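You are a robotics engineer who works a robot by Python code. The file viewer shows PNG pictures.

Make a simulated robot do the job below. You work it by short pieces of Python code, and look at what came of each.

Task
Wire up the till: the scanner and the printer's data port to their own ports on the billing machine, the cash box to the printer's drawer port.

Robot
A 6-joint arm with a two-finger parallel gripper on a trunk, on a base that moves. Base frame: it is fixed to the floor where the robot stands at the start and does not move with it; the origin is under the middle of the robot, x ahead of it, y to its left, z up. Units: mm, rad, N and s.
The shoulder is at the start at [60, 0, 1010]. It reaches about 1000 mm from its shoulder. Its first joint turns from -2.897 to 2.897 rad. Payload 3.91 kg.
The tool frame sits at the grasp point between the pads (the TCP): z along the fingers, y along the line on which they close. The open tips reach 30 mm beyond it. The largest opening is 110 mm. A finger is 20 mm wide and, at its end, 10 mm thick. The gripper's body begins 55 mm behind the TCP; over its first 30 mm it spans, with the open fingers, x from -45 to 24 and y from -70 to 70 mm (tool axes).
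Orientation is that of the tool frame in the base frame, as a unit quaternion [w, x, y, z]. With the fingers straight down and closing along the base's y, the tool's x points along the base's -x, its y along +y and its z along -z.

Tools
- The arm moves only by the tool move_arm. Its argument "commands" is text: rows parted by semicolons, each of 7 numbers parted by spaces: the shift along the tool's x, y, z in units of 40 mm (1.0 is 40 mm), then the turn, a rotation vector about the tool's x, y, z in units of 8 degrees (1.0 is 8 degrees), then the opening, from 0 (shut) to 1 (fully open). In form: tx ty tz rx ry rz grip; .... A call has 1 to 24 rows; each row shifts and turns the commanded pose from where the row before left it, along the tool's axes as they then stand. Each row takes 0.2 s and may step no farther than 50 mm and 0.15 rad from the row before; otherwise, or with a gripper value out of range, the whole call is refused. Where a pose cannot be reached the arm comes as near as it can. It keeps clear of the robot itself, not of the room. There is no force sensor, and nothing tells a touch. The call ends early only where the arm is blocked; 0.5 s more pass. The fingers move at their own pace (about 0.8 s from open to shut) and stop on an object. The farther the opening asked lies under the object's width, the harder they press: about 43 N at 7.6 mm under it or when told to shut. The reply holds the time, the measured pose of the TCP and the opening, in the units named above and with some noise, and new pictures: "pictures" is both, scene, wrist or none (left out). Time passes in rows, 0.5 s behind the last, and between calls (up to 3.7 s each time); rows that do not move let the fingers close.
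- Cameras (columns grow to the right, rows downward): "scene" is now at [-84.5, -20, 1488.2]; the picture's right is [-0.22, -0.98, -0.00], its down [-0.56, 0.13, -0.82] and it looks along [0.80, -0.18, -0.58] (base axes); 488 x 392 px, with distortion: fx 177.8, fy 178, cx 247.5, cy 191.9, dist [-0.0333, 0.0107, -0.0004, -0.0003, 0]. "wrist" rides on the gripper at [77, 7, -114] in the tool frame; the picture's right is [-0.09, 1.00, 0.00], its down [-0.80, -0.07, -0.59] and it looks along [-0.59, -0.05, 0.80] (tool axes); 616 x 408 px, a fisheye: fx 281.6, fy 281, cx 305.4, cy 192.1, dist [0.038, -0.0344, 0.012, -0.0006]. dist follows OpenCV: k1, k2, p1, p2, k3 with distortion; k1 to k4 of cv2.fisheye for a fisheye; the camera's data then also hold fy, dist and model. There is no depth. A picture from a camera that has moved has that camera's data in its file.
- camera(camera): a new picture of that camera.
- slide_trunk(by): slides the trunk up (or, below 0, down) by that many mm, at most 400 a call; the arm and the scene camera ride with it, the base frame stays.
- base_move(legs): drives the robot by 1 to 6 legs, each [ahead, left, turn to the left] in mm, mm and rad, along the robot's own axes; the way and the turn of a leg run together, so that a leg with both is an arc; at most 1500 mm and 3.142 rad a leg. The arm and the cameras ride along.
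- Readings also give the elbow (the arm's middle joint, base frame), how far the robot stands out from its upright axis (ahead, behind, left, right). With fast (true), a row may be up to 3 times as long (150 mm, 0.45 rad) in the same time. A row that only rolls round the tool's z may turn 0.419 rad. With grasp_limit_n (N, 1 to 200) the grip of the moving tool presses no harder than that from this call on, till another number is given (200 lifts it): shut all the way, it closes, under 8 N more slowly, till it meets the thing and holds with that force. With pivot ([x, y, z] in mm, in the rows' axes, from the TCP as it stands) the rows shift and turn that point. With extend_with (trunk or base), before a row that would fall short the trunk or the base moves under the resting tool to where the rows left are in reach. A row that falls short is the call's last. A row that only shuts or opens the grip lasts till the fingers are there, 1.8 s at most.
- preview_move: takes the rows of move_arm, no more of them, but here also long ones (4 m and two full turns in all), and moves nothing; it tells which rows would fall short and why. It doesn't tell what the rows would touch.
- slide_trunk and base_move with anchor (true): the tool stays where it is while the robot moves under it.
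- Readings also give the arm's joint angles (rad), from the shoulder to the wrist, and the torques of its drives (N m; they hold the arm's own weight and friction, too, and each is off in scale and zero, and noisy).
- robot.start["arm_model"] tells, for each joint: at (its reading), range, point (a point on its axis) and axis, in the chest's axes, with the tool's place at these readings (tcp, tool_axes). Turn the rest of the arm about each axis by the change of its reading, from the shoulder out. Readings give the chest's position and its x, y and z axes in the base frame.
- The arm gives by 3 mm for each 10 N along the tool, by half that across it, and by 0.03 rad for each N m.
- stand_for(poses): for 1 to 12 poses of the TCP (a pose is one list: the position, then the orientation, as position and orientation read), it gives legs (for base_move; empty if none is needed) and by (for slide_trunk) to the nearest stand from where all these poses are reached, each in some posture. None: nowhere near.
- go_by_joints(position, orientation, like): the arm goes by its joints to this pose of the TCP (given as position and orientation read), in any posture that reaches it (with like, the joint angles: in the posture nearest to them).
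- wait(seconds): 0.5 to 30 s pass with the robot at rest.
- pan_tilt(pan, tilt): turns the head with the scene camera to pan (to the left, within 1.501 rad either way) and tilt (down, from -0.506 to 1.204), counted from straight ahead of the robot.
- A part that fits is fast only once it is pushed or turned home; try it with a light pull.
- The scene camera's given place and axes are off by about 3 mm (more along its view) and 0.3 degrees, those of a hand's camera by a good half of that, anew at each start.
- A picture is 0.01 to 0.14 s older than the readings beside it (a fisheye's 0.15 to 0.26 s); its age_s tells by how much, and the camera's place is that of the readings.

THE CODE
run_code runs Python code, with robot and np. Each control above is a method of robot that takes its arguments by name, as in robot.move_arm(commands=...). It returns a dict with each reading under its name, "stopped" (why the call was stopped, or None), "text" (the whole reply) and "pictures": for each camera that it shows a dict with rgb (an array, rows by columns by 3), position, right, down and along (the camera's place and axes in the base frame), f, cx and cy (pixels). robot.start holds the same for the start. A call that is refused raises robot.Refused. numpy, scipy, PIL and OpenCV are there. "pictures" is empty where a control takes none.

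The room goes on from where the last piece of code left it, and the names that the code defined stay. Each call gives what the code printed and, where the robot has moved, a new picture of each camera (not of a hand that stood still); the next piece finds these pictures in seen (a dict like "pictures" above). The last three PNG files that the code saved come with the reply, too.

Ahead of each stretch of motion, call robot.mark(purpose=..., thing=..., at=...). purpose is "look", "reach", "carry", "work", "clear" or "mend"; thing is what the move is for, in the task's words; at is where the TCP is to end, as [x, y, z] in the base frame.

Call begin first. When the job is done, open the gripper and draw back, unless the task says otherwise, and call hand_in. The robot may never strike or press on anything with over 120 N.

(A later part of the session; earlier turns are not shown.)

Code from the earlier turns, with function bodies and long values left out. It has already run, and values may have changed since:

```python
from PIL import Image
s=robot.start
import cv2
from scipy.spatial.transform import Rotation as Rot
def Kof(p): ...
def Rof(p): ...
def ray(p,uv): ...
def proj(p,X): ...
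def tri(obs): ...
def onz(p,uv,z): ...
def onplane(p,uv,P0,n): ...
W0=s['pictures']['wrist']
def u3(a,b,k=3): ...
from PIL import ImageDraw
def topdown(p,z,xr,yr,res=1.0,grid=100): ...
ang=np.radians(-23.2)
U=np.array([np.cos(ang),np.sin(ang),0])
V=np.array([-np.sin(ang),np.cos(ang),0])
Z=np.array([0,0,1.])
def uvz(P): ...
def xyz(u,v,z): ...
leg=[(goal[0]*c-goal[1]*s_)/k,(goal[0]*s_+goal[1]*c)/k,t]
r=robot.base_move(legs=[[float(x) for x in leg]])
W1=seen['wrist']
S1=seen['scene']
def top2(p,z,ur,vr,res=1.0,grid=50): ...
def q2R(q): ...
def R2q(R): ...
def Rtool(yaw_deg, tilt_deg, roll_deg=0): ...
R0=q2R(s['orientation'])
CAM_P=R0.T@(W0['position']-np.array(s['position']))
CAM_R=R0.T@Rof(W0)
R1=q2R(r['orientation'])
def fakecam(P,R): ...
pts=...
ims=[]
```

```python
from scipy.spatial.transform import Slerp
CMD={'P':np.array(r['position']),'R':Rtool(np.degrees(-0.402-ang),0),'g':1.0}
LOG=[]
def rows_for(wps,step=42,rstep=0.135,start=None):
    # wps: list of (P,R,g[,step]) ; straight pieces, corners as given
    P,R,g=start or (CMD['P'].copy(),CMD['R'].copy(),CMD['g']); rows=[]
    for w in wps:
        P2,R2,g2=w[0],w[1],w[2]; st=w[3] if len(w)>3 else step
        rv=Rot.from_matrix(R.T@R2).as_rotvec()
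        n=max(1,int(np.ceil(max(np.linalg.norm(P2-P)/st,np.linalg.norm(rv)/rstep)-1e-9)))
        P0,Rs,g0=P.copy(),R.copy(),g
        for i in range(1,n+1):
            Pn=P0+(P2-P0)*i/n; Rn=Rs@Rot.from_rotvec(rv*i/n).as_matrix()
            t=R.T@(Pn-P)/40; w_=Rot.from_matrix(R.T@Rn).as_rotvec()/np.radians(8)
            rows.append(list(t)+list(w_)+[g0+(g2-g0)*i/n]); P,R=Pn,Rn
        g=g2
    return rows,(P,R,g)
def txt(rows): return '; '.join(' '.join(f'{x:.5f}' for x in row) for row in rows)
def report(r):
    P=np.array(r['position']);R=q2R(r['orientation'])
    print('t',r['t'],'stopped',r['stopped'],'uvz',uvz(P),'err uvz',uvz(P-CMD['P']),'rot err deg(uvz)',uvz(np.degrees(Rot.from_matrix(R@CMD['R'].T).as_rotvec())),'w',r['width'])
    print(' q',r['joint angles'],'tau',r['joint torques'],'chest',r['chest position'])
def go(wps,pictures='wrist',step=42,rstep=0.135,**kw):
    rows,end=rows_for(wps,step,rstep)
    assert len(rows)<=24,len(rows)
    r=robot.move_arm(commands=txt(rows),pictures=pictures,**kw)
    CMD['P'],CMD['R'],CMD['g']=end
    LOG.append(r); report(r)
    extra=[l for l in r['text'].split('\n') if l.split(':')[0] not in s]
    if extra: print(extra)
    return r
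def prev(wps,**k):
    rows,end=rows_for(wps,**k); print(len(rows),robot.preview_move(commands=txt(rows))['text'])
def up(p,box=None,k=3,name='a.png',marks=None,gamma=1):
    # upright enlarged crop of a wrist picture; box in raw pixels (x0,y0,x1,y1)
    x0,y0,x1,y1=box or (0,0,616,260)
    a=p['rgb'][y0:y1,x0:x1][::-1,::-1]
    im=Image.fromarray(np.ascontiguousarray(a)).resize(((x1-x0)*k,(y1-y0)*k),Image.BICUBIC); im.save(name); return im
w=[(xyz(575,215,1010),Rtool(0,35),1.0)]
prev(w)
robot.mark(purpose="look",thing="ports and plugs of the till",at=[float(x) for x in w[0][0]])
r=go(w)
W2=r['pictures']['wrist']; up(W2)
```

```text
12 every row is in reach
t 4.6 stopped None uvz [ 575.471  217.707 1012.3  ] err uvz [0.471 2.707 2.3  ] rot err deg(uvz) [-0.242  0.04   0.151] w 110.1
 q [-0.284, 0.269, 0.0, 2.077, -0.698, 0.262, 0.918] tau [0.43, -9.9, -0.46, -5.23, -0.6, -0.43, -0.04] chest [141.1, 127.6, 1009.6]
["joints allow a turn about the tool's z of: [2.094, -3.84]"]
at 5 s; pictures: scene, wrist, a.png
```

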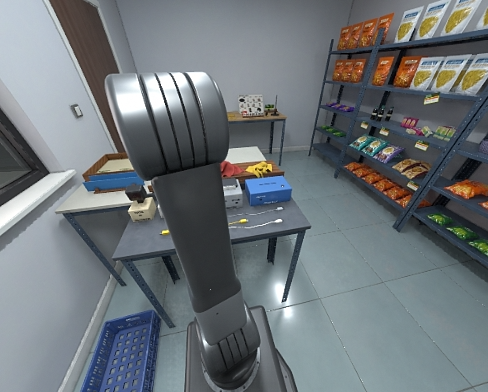

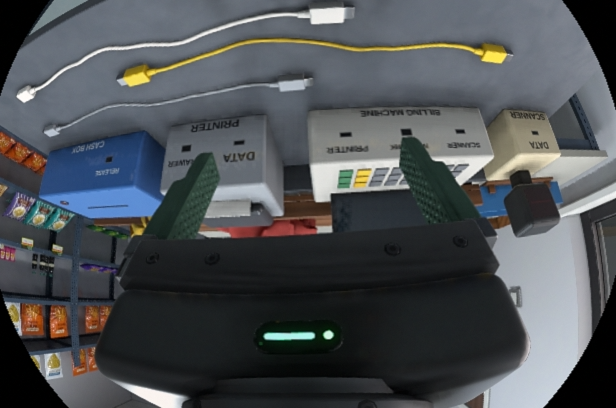

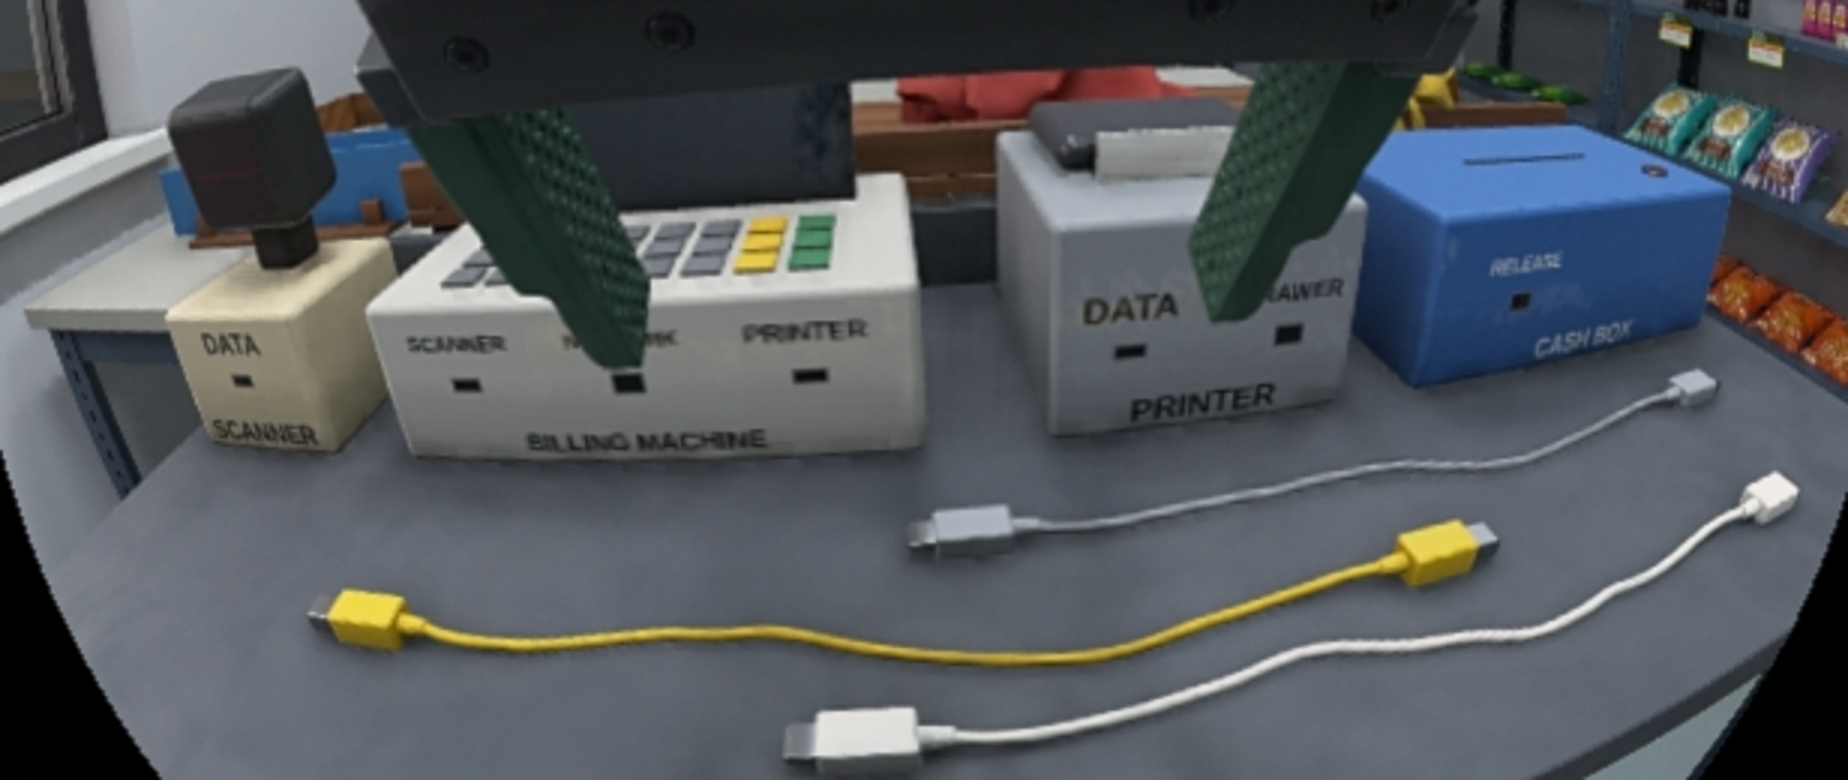

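```python
rs=[robot.camera(camera='wrist') for _ in range(6)]
print(rs[0]['text']); print(rs[0].keys())
for x in rs:
    p=x['pictures']['wrist']; print(x.get('t'),p['position'],p['along'],p['right'],x.get('position'))
def avg(rs):
    ps=[x['pictures']['wrist'] for x in rs]; p=dict(ps[0])
    p['rgb']=np.mean([q['rgb'].astype(float) for q in ps],0).round().astype(np.uint8)
    for k in ['position','right','down','along']: p[k]=np.mean([q[k] for q in ps],0)
    return p
W2=avg(rs+[r])
def crops(p,cs,h=22,k=10,name='a.png',cols=3):
    ims=[]
    big=cv2.copyMakeBorder(p['rgb'],60,60,60,60,cv2.BORDER_CONSTANT)
    for c in cs:
        x,y=int(round(c[0]))+60,int(round(c[1]))+60
        a=big[y-h:y+h,x-int(h*1.4):x+int(h*1.4)][::-1,::-1]
        ims.append(cv2.resize(a,None,fx=k,fy=k,interpolation=cv2.INTER_CUBIC))
    while len(ims)%cols: ims.append(ims[0]*0)
    Image.fromarray(np.vstack([np.hstack(ims[i:i+cols]) for i in range(0,len(ims),cols)])).save(name)
crops(W2,[(495,53),(295,83),(332,14),(135,76),(52,130),(26,94)])
crops(W2,[(535,133),(460,131),(406,132),(346,134),(239,142),(186,148),(108,159)],name='b.png',h=16,cols=4)
```

```text
taken
dict_keys(['stopped', 'text', 'taken', 'pictures'])
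None [ 499.    29.2 1060.4] [ 0.851 -0.42  -0.316] [0.456 0.889 0.047] None
None [ 499.    29.2 1060.4] [ 0.851 -0.42  -0.316] [0.456 0.889 0.047] None
None [ 499.    29.2 1060.4] [ 0.851 -0.42  -0.316] [0.456 0.889 0.047] None
None [ 499.    29.2 1060.4] [ 0.851 -0.42  -0.316] [0.456 0.889 0.047] None
None [ 499.    29.2 1060.4] [ 0.851 -0.42  -0.316] [0.456 0.889 0.047] None
None [ 499.    29.2 1060.4] [ 0.851 -0.42  -0.316] [0.456 0.889 0.047] None
at 5 s; pictures: a.png, b.png
```

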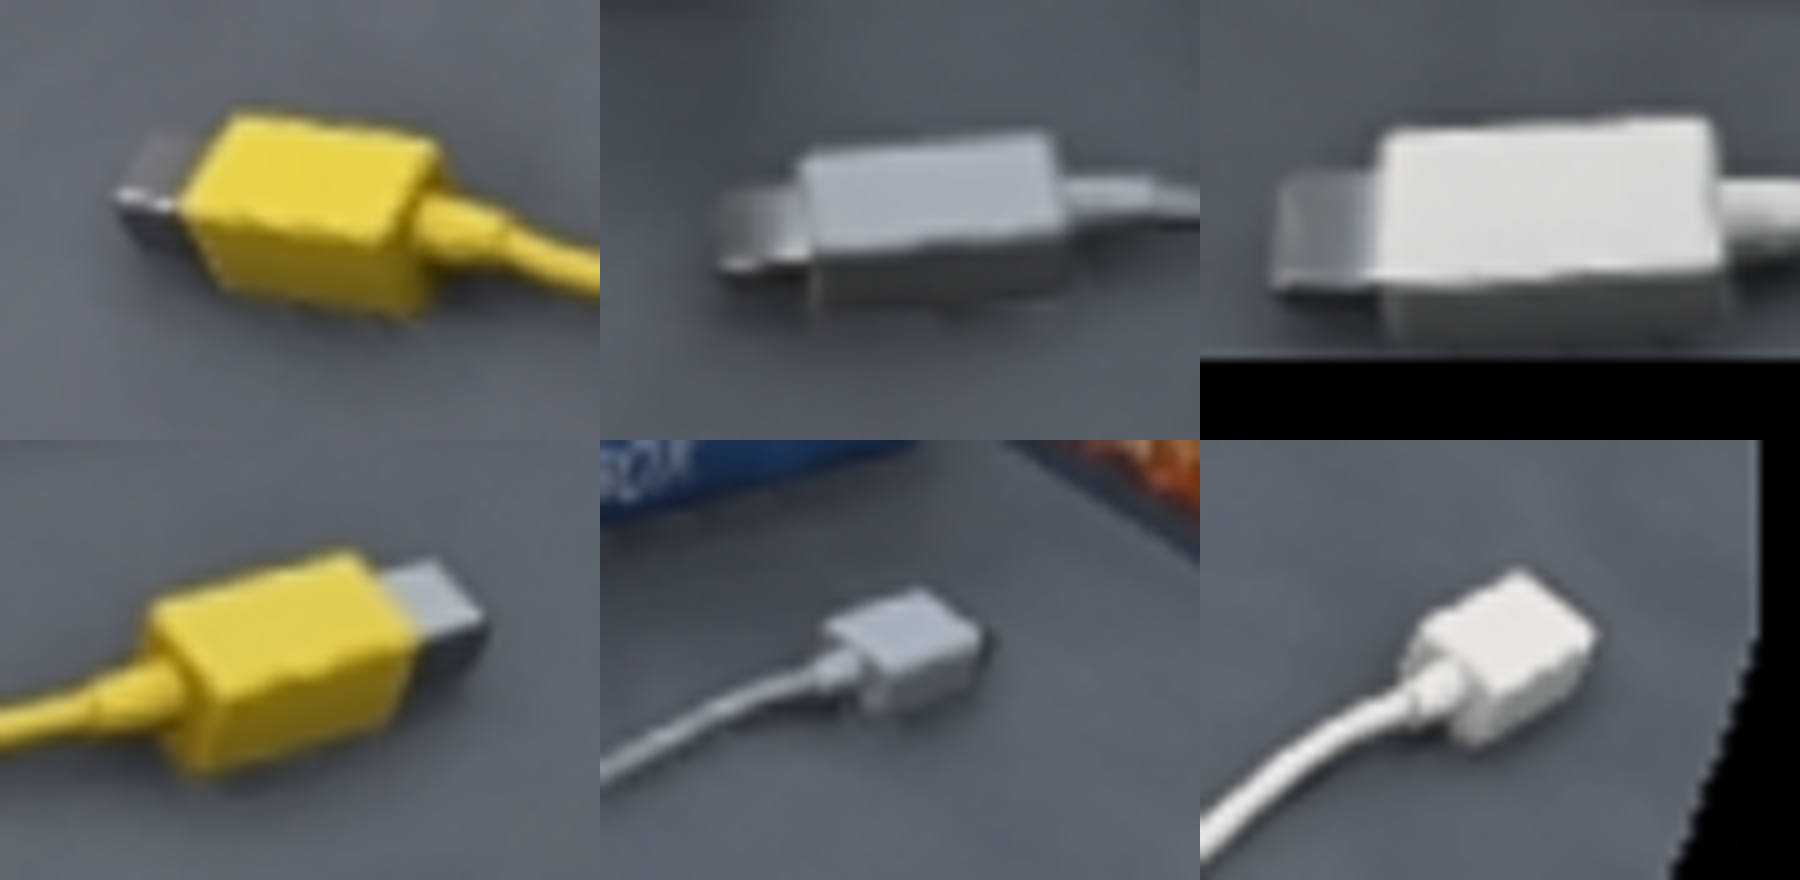

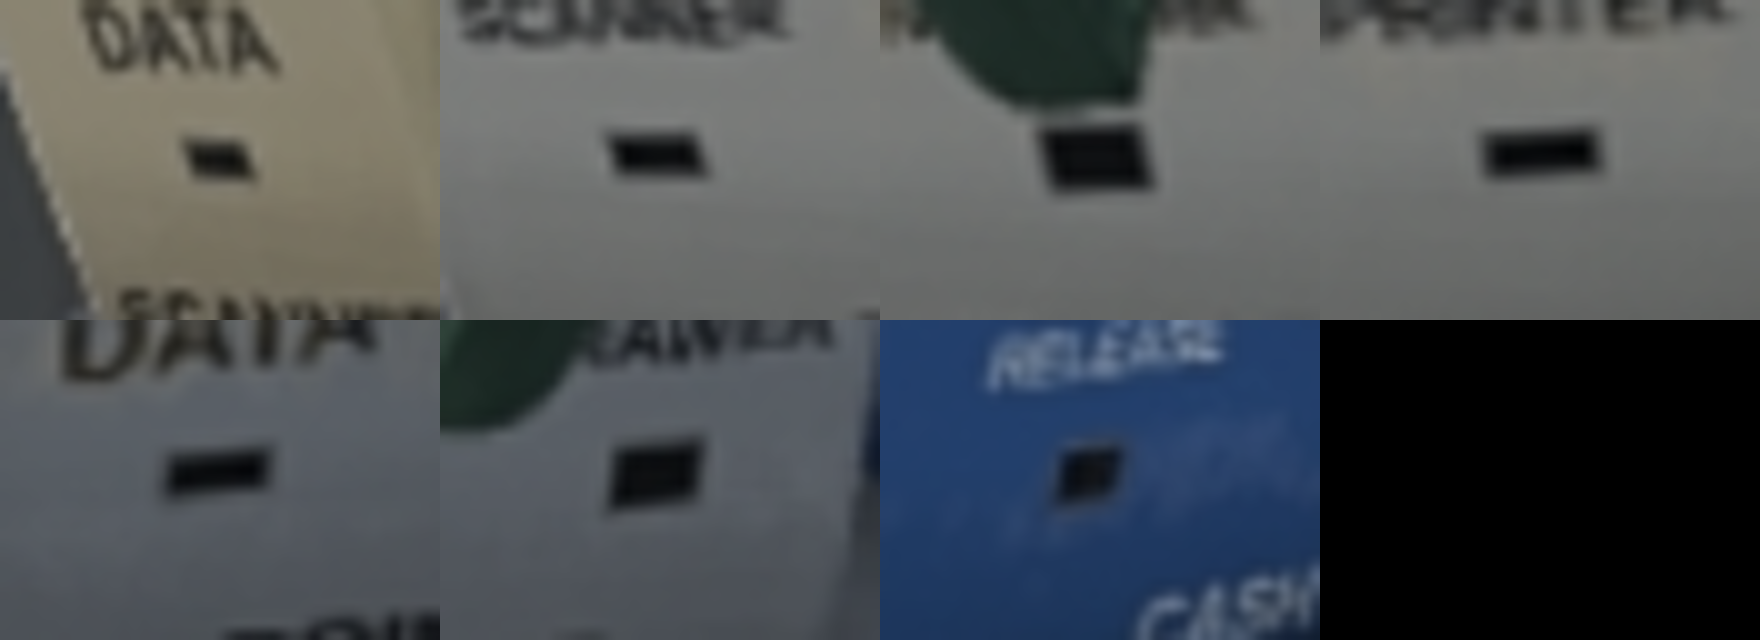

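```python
def darkc(p,c,h=7,wd=None):
    g=p['rgb'].astype(float).mean(2); x,y=int(round(c[0])),int(round(c[1])); wd=wd or h
    a=g[y-h:y+h+1,x-wd:x+wd+1]
    bg=np.median(np.r_[a[0],a[-1],a[:,0],a[:,-1]]); lo=a.min()
    w=np.clip((bg-a)/(bg-lo)-0.15,0,0.7)
    yy,xx=np.mgrid[-h:h+1,-wd:wd+1]
    return np.array([x+(w*xx).sum()/w.sum(),y+(w*yy).sum()/w.sum()])
def fromup(px,box,k): # upright crop pixel -> raw pixel
    x0,y0,x1,y1=box; return (x1-0.5-(px[0]+.5)/k, y1-0.5-(px[1]+.5)/k)
b1=(220,120,600,320)
o1={'scan':(346,542),'bS':(516,521),'pD':(972,476),'pDr':(1108,465),'cash':(1376,447)}
o2={'scan':(535,133),'bS':(460,131),'net':(406,132),'bP':(346,134),'pD':(239,142),'pDr':(186,148),'cash':(108,159)}
c1={k:darkc(W1,fromup(v,b1,5),3,4) for k,v in o1.items()}
c2={k:darkc(W2,v,5,8) for k,v in o2.items()}
for k in c1:
    X,e=tri([(W1,c1[k]),(W2,c2[k])]); print(k,uvz(X),e)
b2=(0,0,616,260)
for n,a,b in [('scan base L',(330,585),(213,444)),('scan base R',(425,580),(335,450)),('bill L',(495,568),(412,455)),('cash L',(1268,503),(1420,385)),('cash R',(1718,482),(1700,325)),('prn R',(1172,512),(1335,398))]:
    X,e=tri([(W1,fromup(a,b1,5)),(W2,fromup(b,b2,3))]); print(n,uvz(X),e)
```

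```text
scan [734.245 538.752 897.9  ] [array([-0.3,  0.1]), array([ 0.6, -0. ])]
bS [731.413 403.229 898.841] [array([0., 0.]), array([-0.1, -0. ])]
pD [737.624 130.066 893.934] [array([0., 0.]), array([-0., -0.])]
pDr [736.899  58.124 892.811] [array([0.2, 0.4]), array([-0.4, -0.7])]
cash [736.457 -75.868 891.383] [array([0.3, 0.8]), array([-0.7, -1.2])]
scan base L [742.371 591.463 853.701] [array([-0.2,  0.1]), array([ 0.3, -0.1])]
scan base R [719.339 481.008 872.452] [array([-0.8,  0. ]), array([1.8, 0.5])]
bill L [735.046 445.86  859.528] [array([0.4, 0.1]), array([-0.9, -0.4])]
cash L [735.095 -18.864 856.29 ] [array([0.1, 0.4]), array([-0.3, -0.6])]
cash R [ 737.112 -254.546  850.645] [array([0.2, 0.8]), array([-0.5, -1. ])]
prn R [732.297  30.933 858.695] [array([0.2, 0.6]), array([-0.5, -1. ])]
at 5 s; pictures: none, as the robot has not moved
```

```python
def face(p,u,vr,zr,res=0.25,grid=10):
    zs=np.arange(zr[1],zr[0],-res); vs=np.arange(vr[1],vr[0],-res)
    Vv,Zz=np.meshgrid(vs,zs); P=u*U+Vv.ravel()[:,None]*V+Zz.ravel()[:,None]*Z
    uv=proj(p,P).astype(np.float32)
    im=cv2.remap(p['rgb'],uv[:,0].reshape(Vv.shape),uv[:,1].reshape(Vv.shape),cv2.INTER_CUBIC)
    im=Image.fromarray(im); d=ImageDraw.Draw(im)
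    if grid:
        for z in range(int(np.ceil(zr[0]/grid))*grid,int(zr[1]),grid):
            r=(zr[1]-z)/res; d.text((2,r-5),str(z),fill='red')
            for y in range(int(np.ceil(vr[0]/grid))*grid,int(vr[1]),grid):
                c=(vr[1]-y)/res; d.line([(c-1,r),(c+1,r)],fill='red'); d.line([(c,r-1),(c,r+1)],fill='red')
        for y in range(int(np.ceil(vr[0]/grid))*grid,int(vr[1]),grid):
            c=(vr[1]-y)/res; d.text((c-10,2),str(y),fill='red')
    return im
a=np.vstack([np.array(face(W2,736,(170,610),(840,990))),np.array(face(W2,736,(-270,170),(840,990)))])
Image.fromarray(a).save('a.png')
a=np.vstack([np.array(top2(W2,866,(560,740),(130,570),0.25,10)),np.array(top2(W2,866,(560,740),(-270,170),0.25,10))])
Image.fromarray(a).save('b.png')
for k in c2: print(k,uvz(onplane(W2,c2[k],736*U,U)))
```

```text
scan [736.    539.309 896.963]
bS [736.    406.226 896.298]
net [736.    332.512 896.734]
bP [736.    258.208 895.521]
pD [736.    130.612 894.907]
pDr [736.     59.409 894.478]
cash [736.    -73.3   893.906]
at 5 s; pictures: a.png, b.png
```

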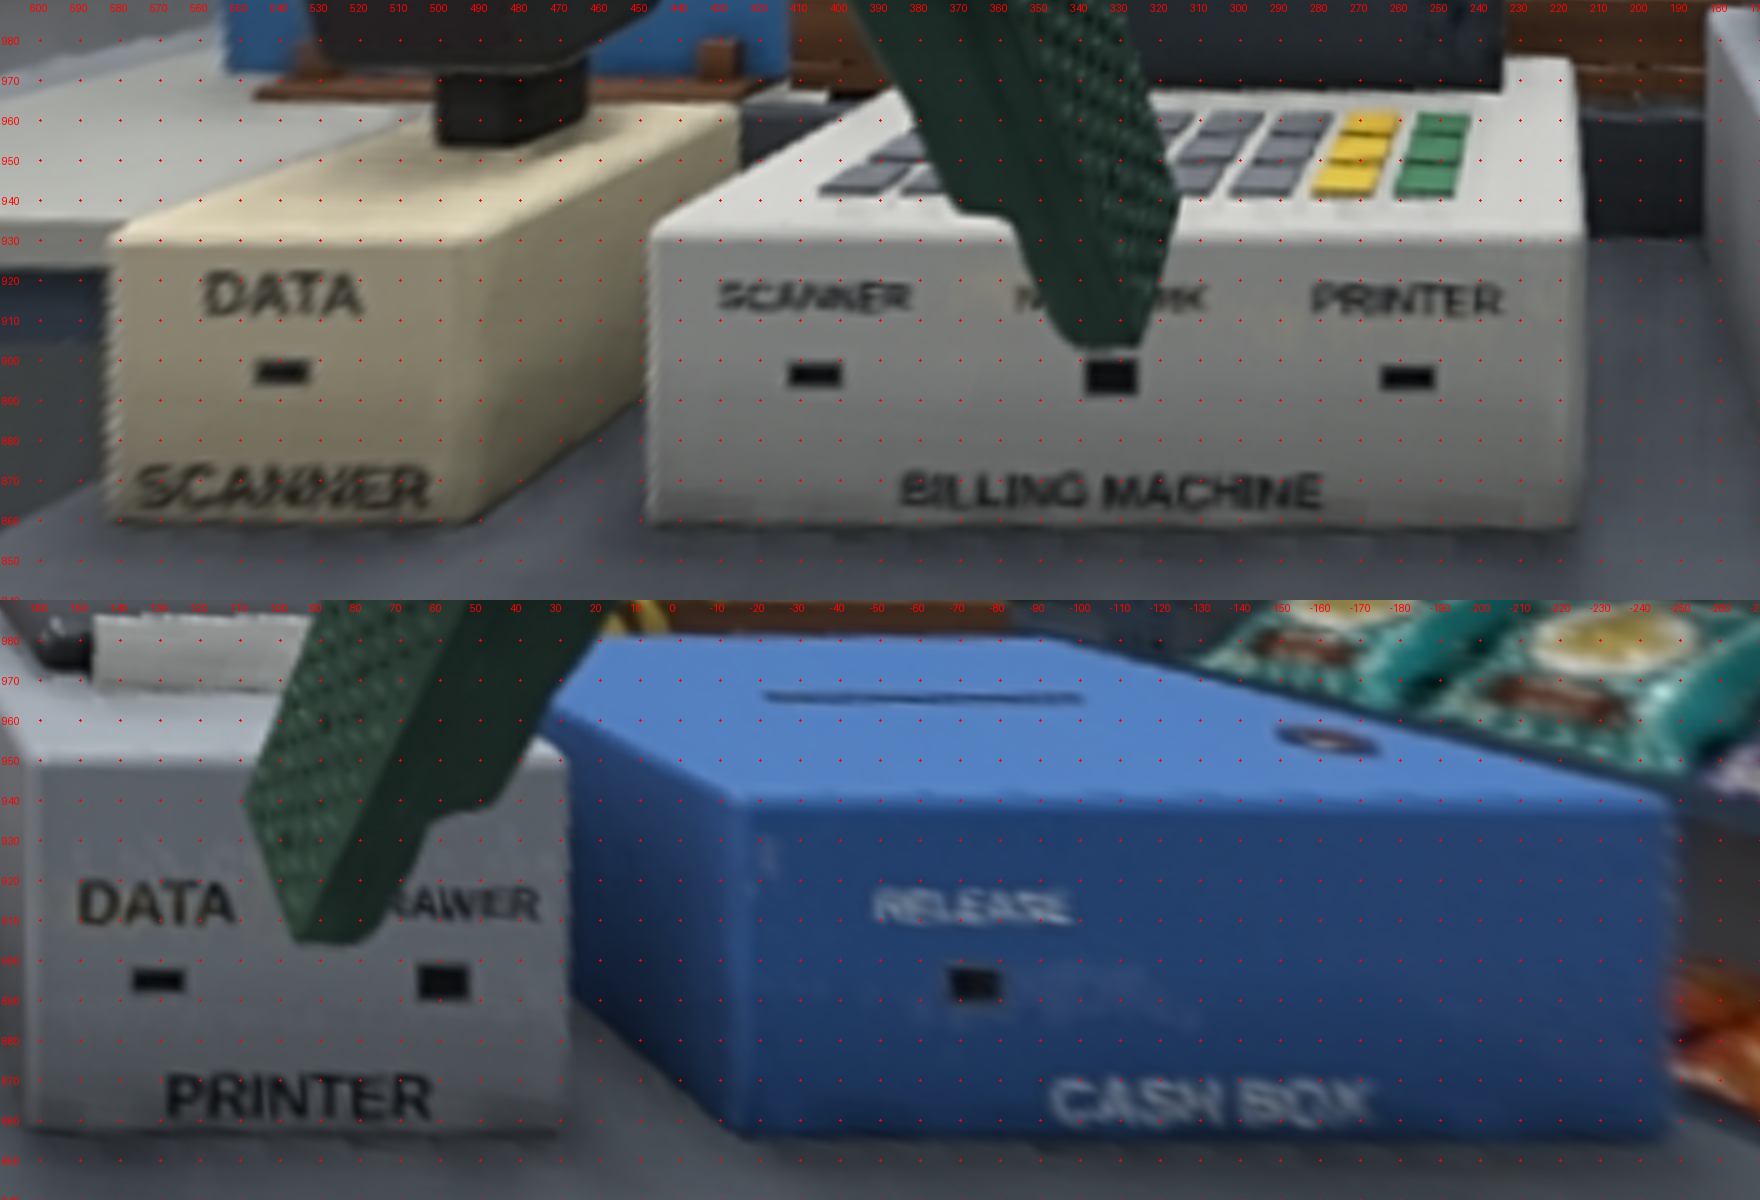

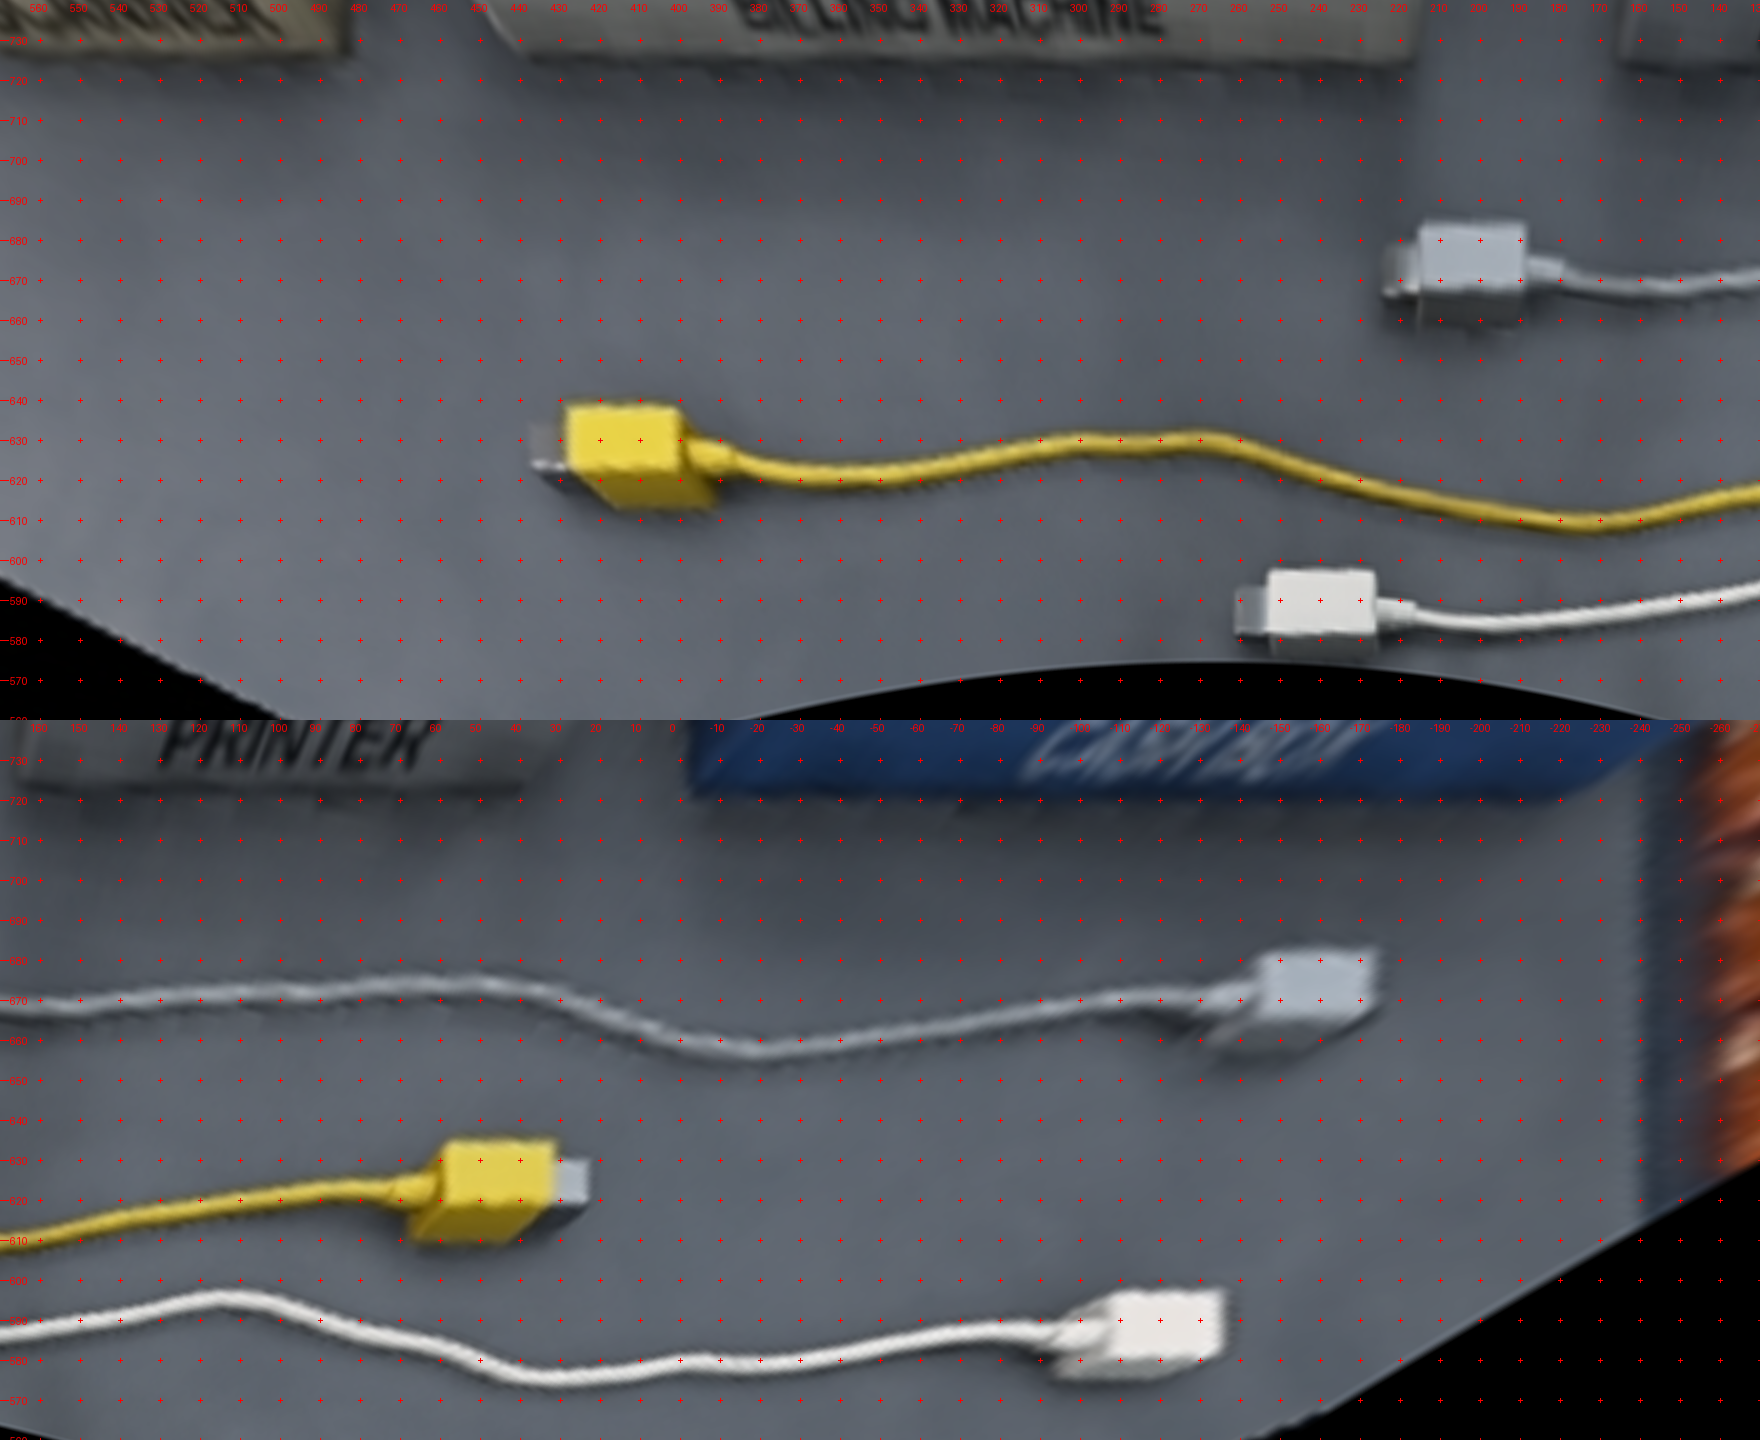

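```python
def toolcam(p):
    q=dict(p); q['position']=CAM_P.copy(); q['right'],q['down'],q['along']=CAM_R.T; return q
# average the mount from the readings so far
Ps=[];Rs=[]
for rr,p in [(s,W0),(LOG[0],LOG[0]['pictures']['wrist'])]:
    R=q2R(rr['orientation']); Ps.append(R.T@(p['position']-np.array(rr['position']))); Rs.append(R.T@Rof(p)); print(Ps[-1],Rs[-1].ravel())
def planeview(p,O,A,B,ar,br,res=0.1,grid=5):
    As=np.arange(ar[0],ar[1],res); Bs=np.arange(br[0],br[1],res)
    Aa,Bb=np.meshgrid(As,Bs); P=O+Aa.ravel()[:,None]*A+Bb.ravel()[:,None]*B
    uv=proj(p,P).astype(np.float32)
    im=cv2.remap(p['rgb'],uv[:,0].reshape(Aa.shape),uv[:,1].reshape(Aa.shape),cv2.INTER_CUBIC)
    im=Image.fromarray(im); d=ImageDraw.Draw(im)
    if grid:
        for b in range(int(np.ceil(br[0]/grid))*grid,int(br[1]),grid):
            r_=(b-br[0])/res; d.text((2,r_-5),str(b),fill='red')
            for a in range(int(np.ceil(ar[0]/grid))*grid,int(ar[1]),grid):
                c=(a-ar[0])/res; d.line([(c-1,r_),(c+1,r_)],fill='red'); d.line([(c,r_-1),(c,r_+1)],fill='red')
        for a in range(int(np.ceil(ar[0]/grid))*grid,int(ar[1]),grid):
            c=(a-ar[0])/res; d.text((c-5,2),str(a),fill='red')
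    return im
ex,ey,ez=np.eye(3)
ims=[]
for Wk in (W1,W2):
    T=toolcam(Wk); T['rgb']=(255*(T['rgb']/255.)**0.6).astype(np.uint8)
    ims+= [np.array(planeview(T,sg*55*ey,ex,ez,(-22,22),(-50,45))) for sg in (1,-1)]
Image.fromarray(np.hstack(ims)).save('a.png')
T=toolcam(W1); T['rgb']=(255*(T['rgb']/255.)**0.6).astype(np.uint8)
planeview(T,24*ex,ey,ez,(-90,90),(-120,0),0.12,10).save('b.png')
Image.fromarray(S1['rgb'][100:200,280:380]).resize((1000,1000),Image.BICUBIC).save('c.png')
```

```text
[  76.714    6.819 -113.714] [-0.087 -0.8   -0.594  0.996 -0.071 -0.051 -0.002 -0.596  0.803]
[  77.582    5.843 -112.963] [-0.088 -0.799 -0.595  0.996 -0.071 -0.052 -0.001 -0.597  0.802]
at 5 s; pictures: a.png, b.png, c.png
```

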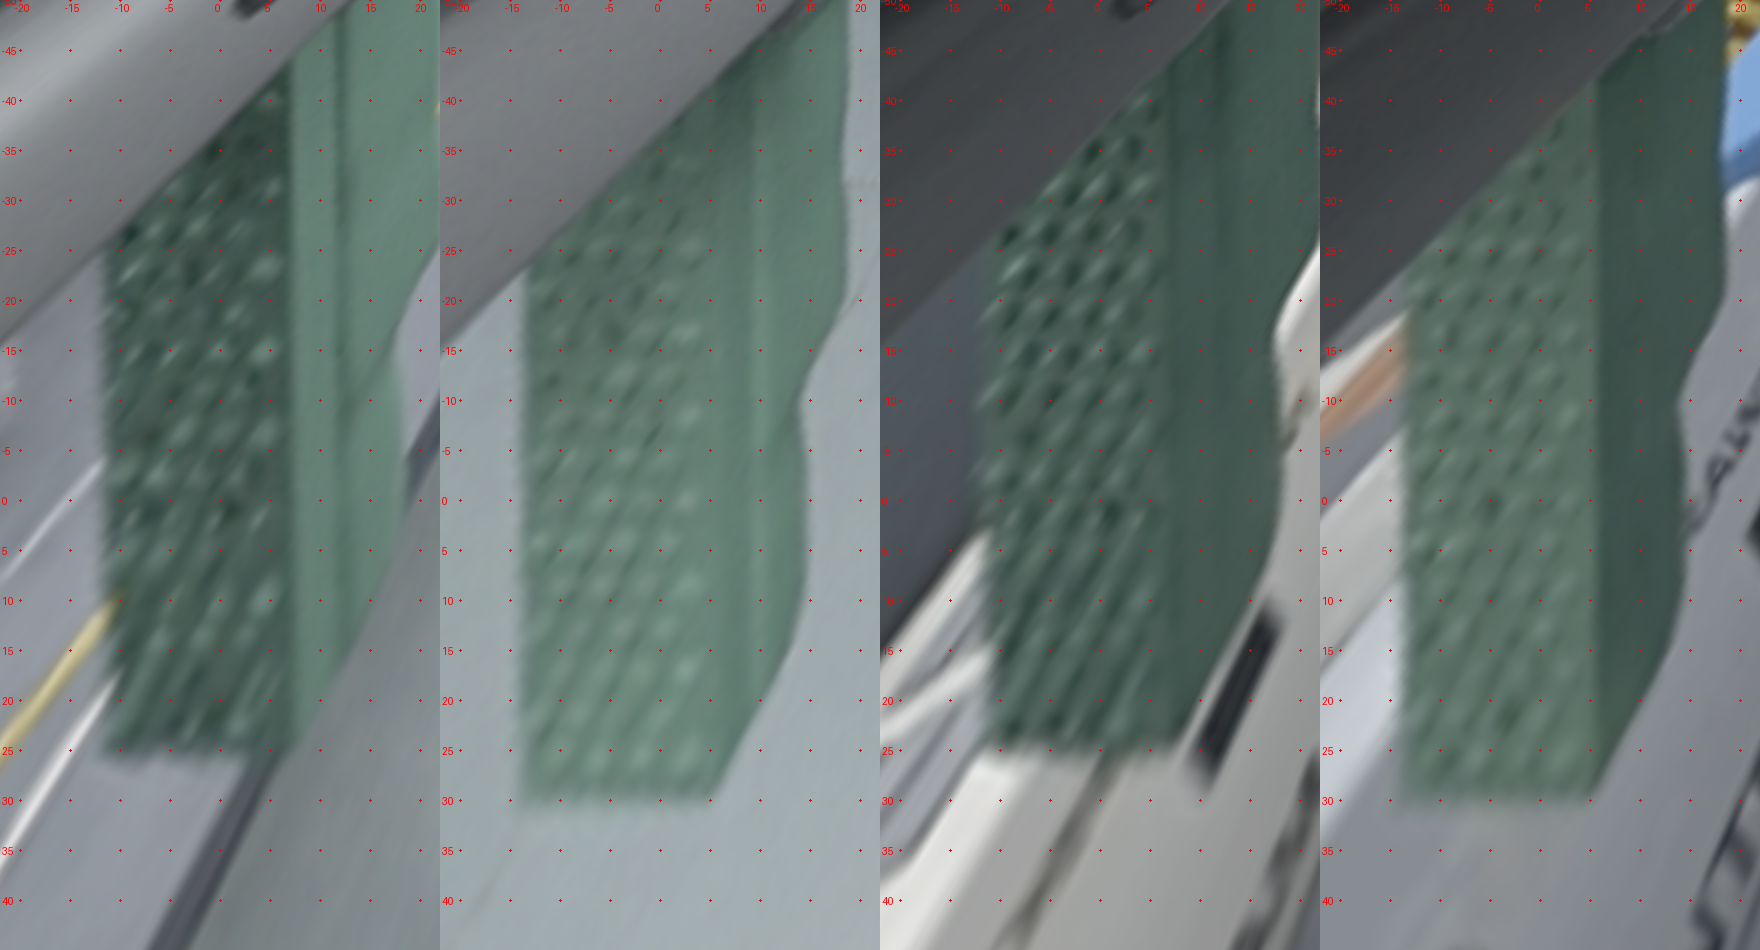

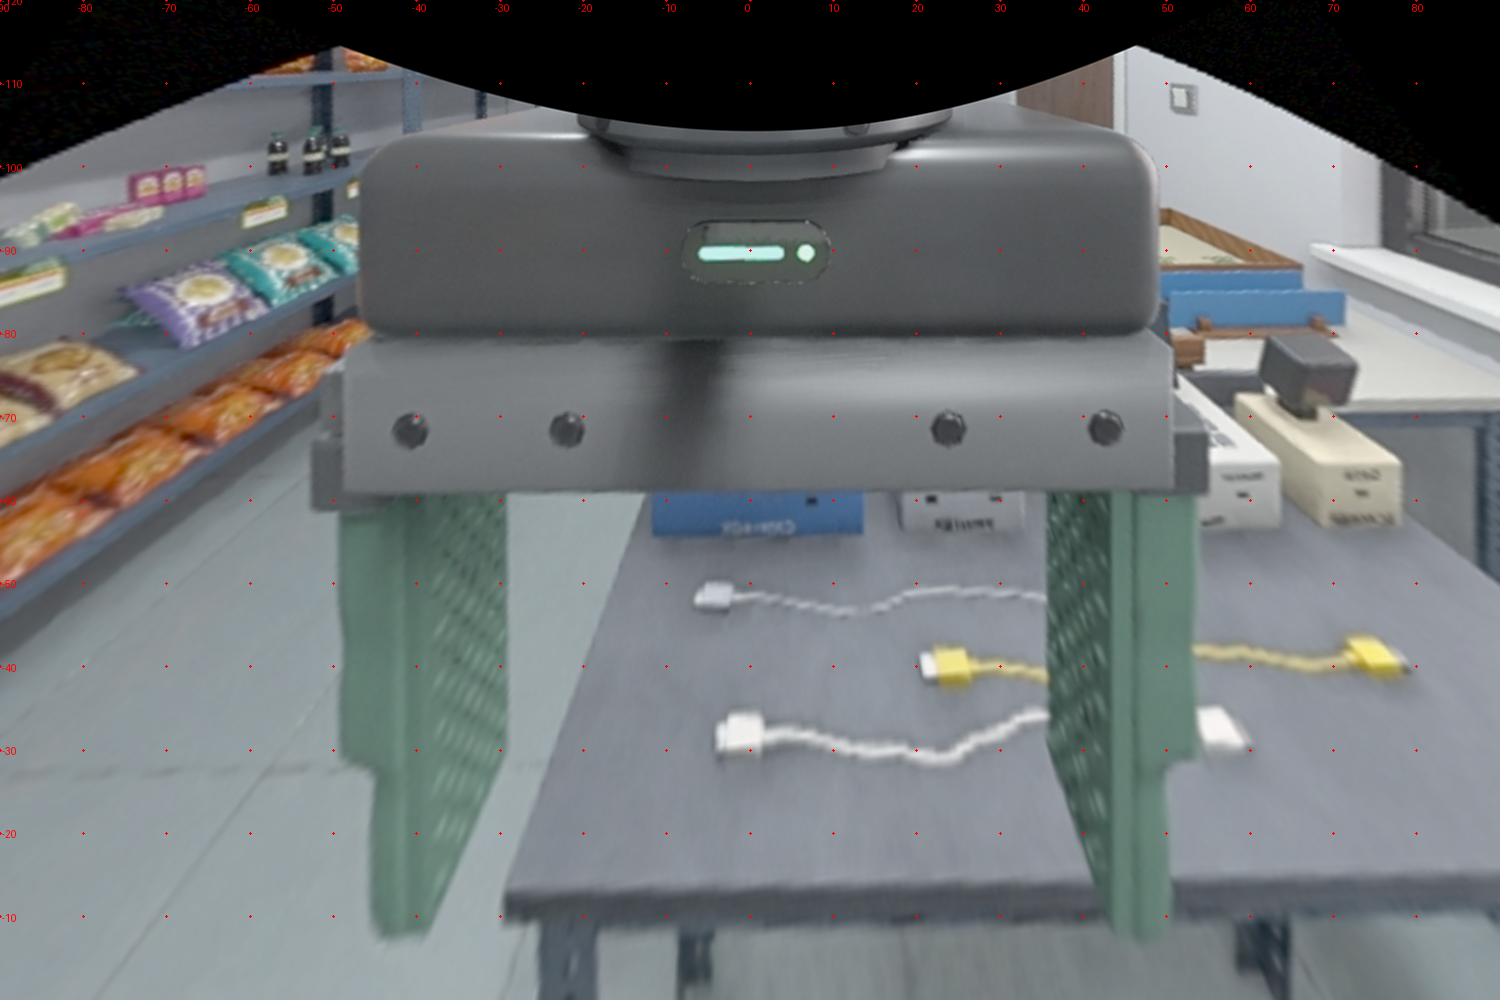

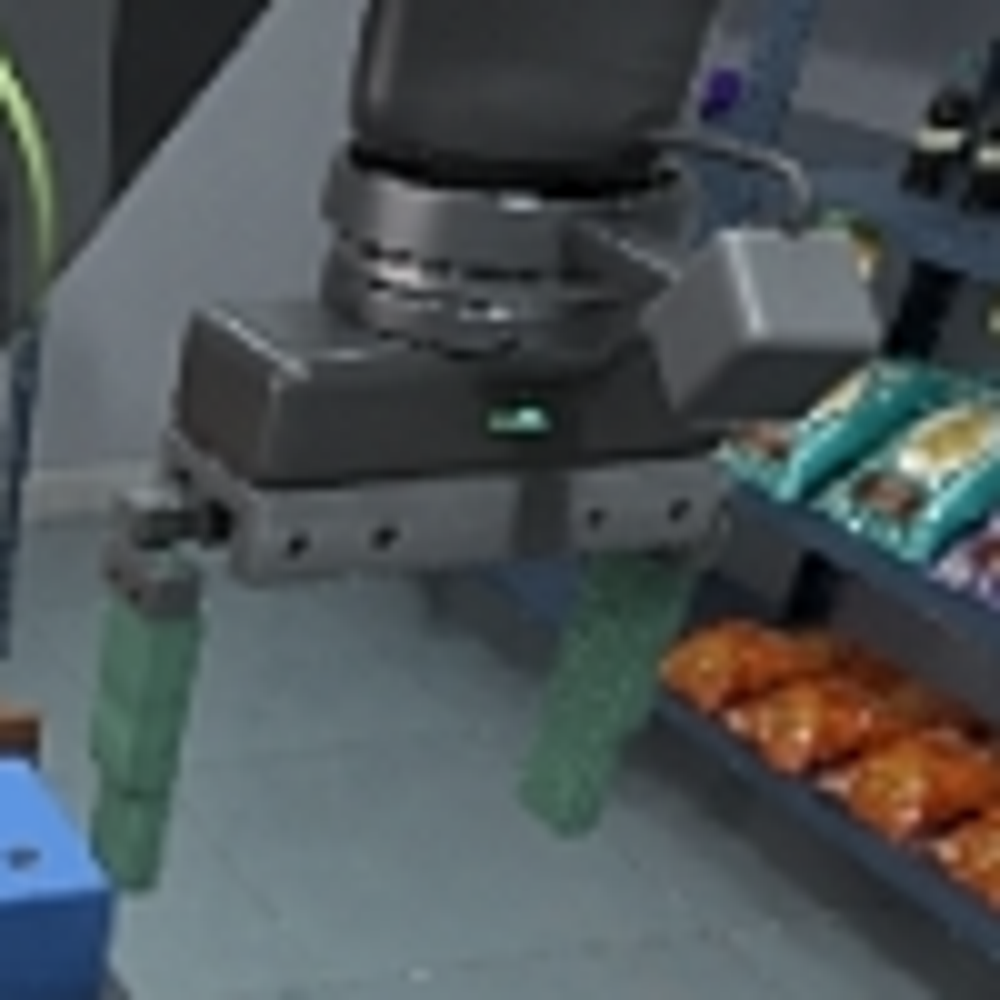

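```python
from scipy.optimize import least_squares
AM=s['arm_model']; JI=[0,1,3,4,5,6]
def fk(q,chestP,chestR,allpts=False):
    T=np.eye(4); pts=[]
    for i in range(7):
        if i==2: continue
        a=np.array(AM['axis'][i]);a/=np.linalg.norm(a);p=np.array(AM['point'][i])
        pts.append(chestR@(T[:3,:3]@p+T[:3,3])+chestP)
        Rr=Rot.from_rotvec(a*(q[i]-AM['at'][i])).as_matrix(); M=np.eye(4);M[:3,:3]=Rr;M[:3,3]=p-Rr@p
        T=T@M
    P=chestR@(T[:3,:3]@np.array(AM['tcp'])+T[:3,3])+chestP; R=chestR@T[:3,:3]@np.array(AM['tool_axes']).T
    return (P,R,pts) if allpts else (P,R)
cR=np.array(r['chest axes']).T; cP=np.array(r['chest position'])
P,R=fk(r['joint angles'],cP,cR); print(P,r['position'],np.degrees(Rot.from_matrix(R@q2R(r['orientation']).T).as_rotvec()))
def ik(P,R,q0,cP):
    def f(x):
        q=np.zeros(7);q[JI]=x; p,Rm=fk(q,cP,cR); return np.r_[p-P,200*Rot.from_matrix(Rm@R.T).as_rotvec()]
    o=least_squares(f,np.array(q0)[JI]); q=np.zeros(7);q[JI]=o.x; return q,np.abs(o.fun).max()
for dz in (0,-120):
    print('trunk',dz)
    for n,p,yaw in [('yL',(630,400,889),90),('scan',(710,539,921),0),('yR',(630,260,889),-90),('bS',(710,406,921),0),('gL',(675,188,889),90),('pDr',(710,59,921),0),('wL',(590,226,889),90),('bP',(710,258,921),0),('wR',(590,-10,889),-90),('pD',(710,130,921),0),('gR',(675,-145,889),-90),('cash',(710,-73,921),0)]:
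        q,e=ik(xyz(*p),Rtool(yaw,27),[0,0.5,0,1.8,0,0.6,np.radians(-yaw)],cP+[0,0,dz]); print(n,q,round(e,2))
print(LOG[0]['pictures']['wrist']['position'],seen['wrist']['position'],rs[0]['pictures']['wrist']['position'])
```

```text
[ 614.816  -27.989 1011.94 ] [614.7, -26.6, 1012.3] [-0.032 -0.158 -0.084]
trunk 0
yL [-0.365  0.772  0.     1.424  0.595  0.856 -1.576] 0.0
scan [-0.742  0.902  0.     1.244 -0.499  0.701  1.086] 0.0
yR [-0.455  0.816  0.     1.542 -0.484  1.06   2.331] 0.0
bS [-0.554  0.776  0.     1.501 -0.513  0.512  0.966] 0.0
gL [ 0.049  0.825  0.     1.322  0.54   1.082 -1.893] 0.0
pDr [ 0.11   0.699  0.     1.536  0.112  0.439 -0.194] 0.0
wL [-0.022  0.688  0.     1.599  0.601  0.934 -1.926] 0.0
bP [-0.294  0.698  0.     1.633 -0.369  0.38   0.614] 0.0
wR [ 0.1    0.725  0.     1.78  -0.738  0.735  2.06 ] 0.0
pD [-0.038  0.684  0.     1.6   -0.052  0.387  0.088] 0.0
gR [ 0.314  0.914  0.     1.353 -0.628  0.826  1.685] 0.0
cash [ 0.367  0.773  0.     1.355  0.294  0.589 -0.571] 0.0
trunk -120
yL [-0.371  0.588  0.     1.345  0.5    1.079 -1.404] 0.0
scan [-0.747  0.764  0.     1.107 -0.391  0.951  0.931] 0.0
yR [-0.458  0.634  0.     1.441 -0.433  1.315  2.199] 0.0
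bS [-0.562  0.613  0.     1.359 -0.349  0.794  0.767] 0.0
gL [ 0.046  0.653  0.     1.237  0.49   1.305 -1.755] 0.0
pDr [ 0.11   0.524  0.     1.423  0.072  0.726 -0.145] 0.0
wL [-0.029  0.479  0.     1.514  0.513  1.181 -1.743] 0.0
bP [-0.3    0.517  0.     1.488 -0.215  0.695  0.441] 0.0
wR [ 0.085  0.515  0.     1.659 -0.565  1.006  1.81 ] 0.0
pD [-0.038  0.503  0.     1.476 -0.031  0.692  0.064] 0.0
gR [ 0.308  0.754  0.     1.245 -0.521  1.055  1.511] 0.0
cash [ 0.365  0.616  0.     1.25   0.216  0.842 -0.467] 0.0
[ 499.    29.2 1060.4] [ 499.    29.2 1060.4] [ 499.    29.2 1060.4]
at 5 s; pictures: none, as the robot has not moved
```

```python
TILT=27
def hvec(yaw): a=np.radians(yaw); return np.cos(a)*U+np.sin(a)*V
def shot(r,n=3):
    rs=[r]+[robot.camera(camera='wrist') for _ in range(n)]
    p=avg(rs[1:]); p['tcp']=np.array(r['position']); p['R']=q2R(r['orientation']); p['cmdP']=CMD['P'].copy(); p['cmdR']=CMD['R'].copy(); p['w']=r['width']; p['q']=r['joint angles']; p['tau']=r['joint torques']
    SH.append(p); return p
SH=[]
W2['tcp']=np.array(r['position']);W2['R']=q2R(r['orientation']);W2['cmdP']=CMD['P'].copy();W2['cmdR']=CMD['R'].copy(); SH.append(W2)
w=[(xyz(628,385,930),Rtool(90,TILT),0.36)]
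prev(w)
robot.mark(purpose="reach",thing="yellow lead's plug for the scanner",at=[float(x) for x in xyz(628,399,890)])
r=go(w,pictures='none'); W3=shot(r); up(W3)
print(q2R(r['orientation']).T@(W3['position']-np.array(r['position'])))
```

```text
12 every row is in reach
t 8.1 stopped None uvz [627.793 386.03  930.   ] err uvz [-0.207  1.03   0.   ] rot err deg(uvz) [-0.007 -0.119  0.257] w 39.6
 q [-0.342, 0.693, 0.0, 1.426, 0.562, 0.932, -1.546] tau [0.11, -19.81, -0.31, -5.84, -0.25, 0.01, -0.06] chest [142.5, 127.6, 1010.6]
["joints allow a turn about the tool's z of: [4.538, -1.396]"]
[  78.203    5.881 -113.581]
at 8 s; pictures: scene, wrist, a.png
```

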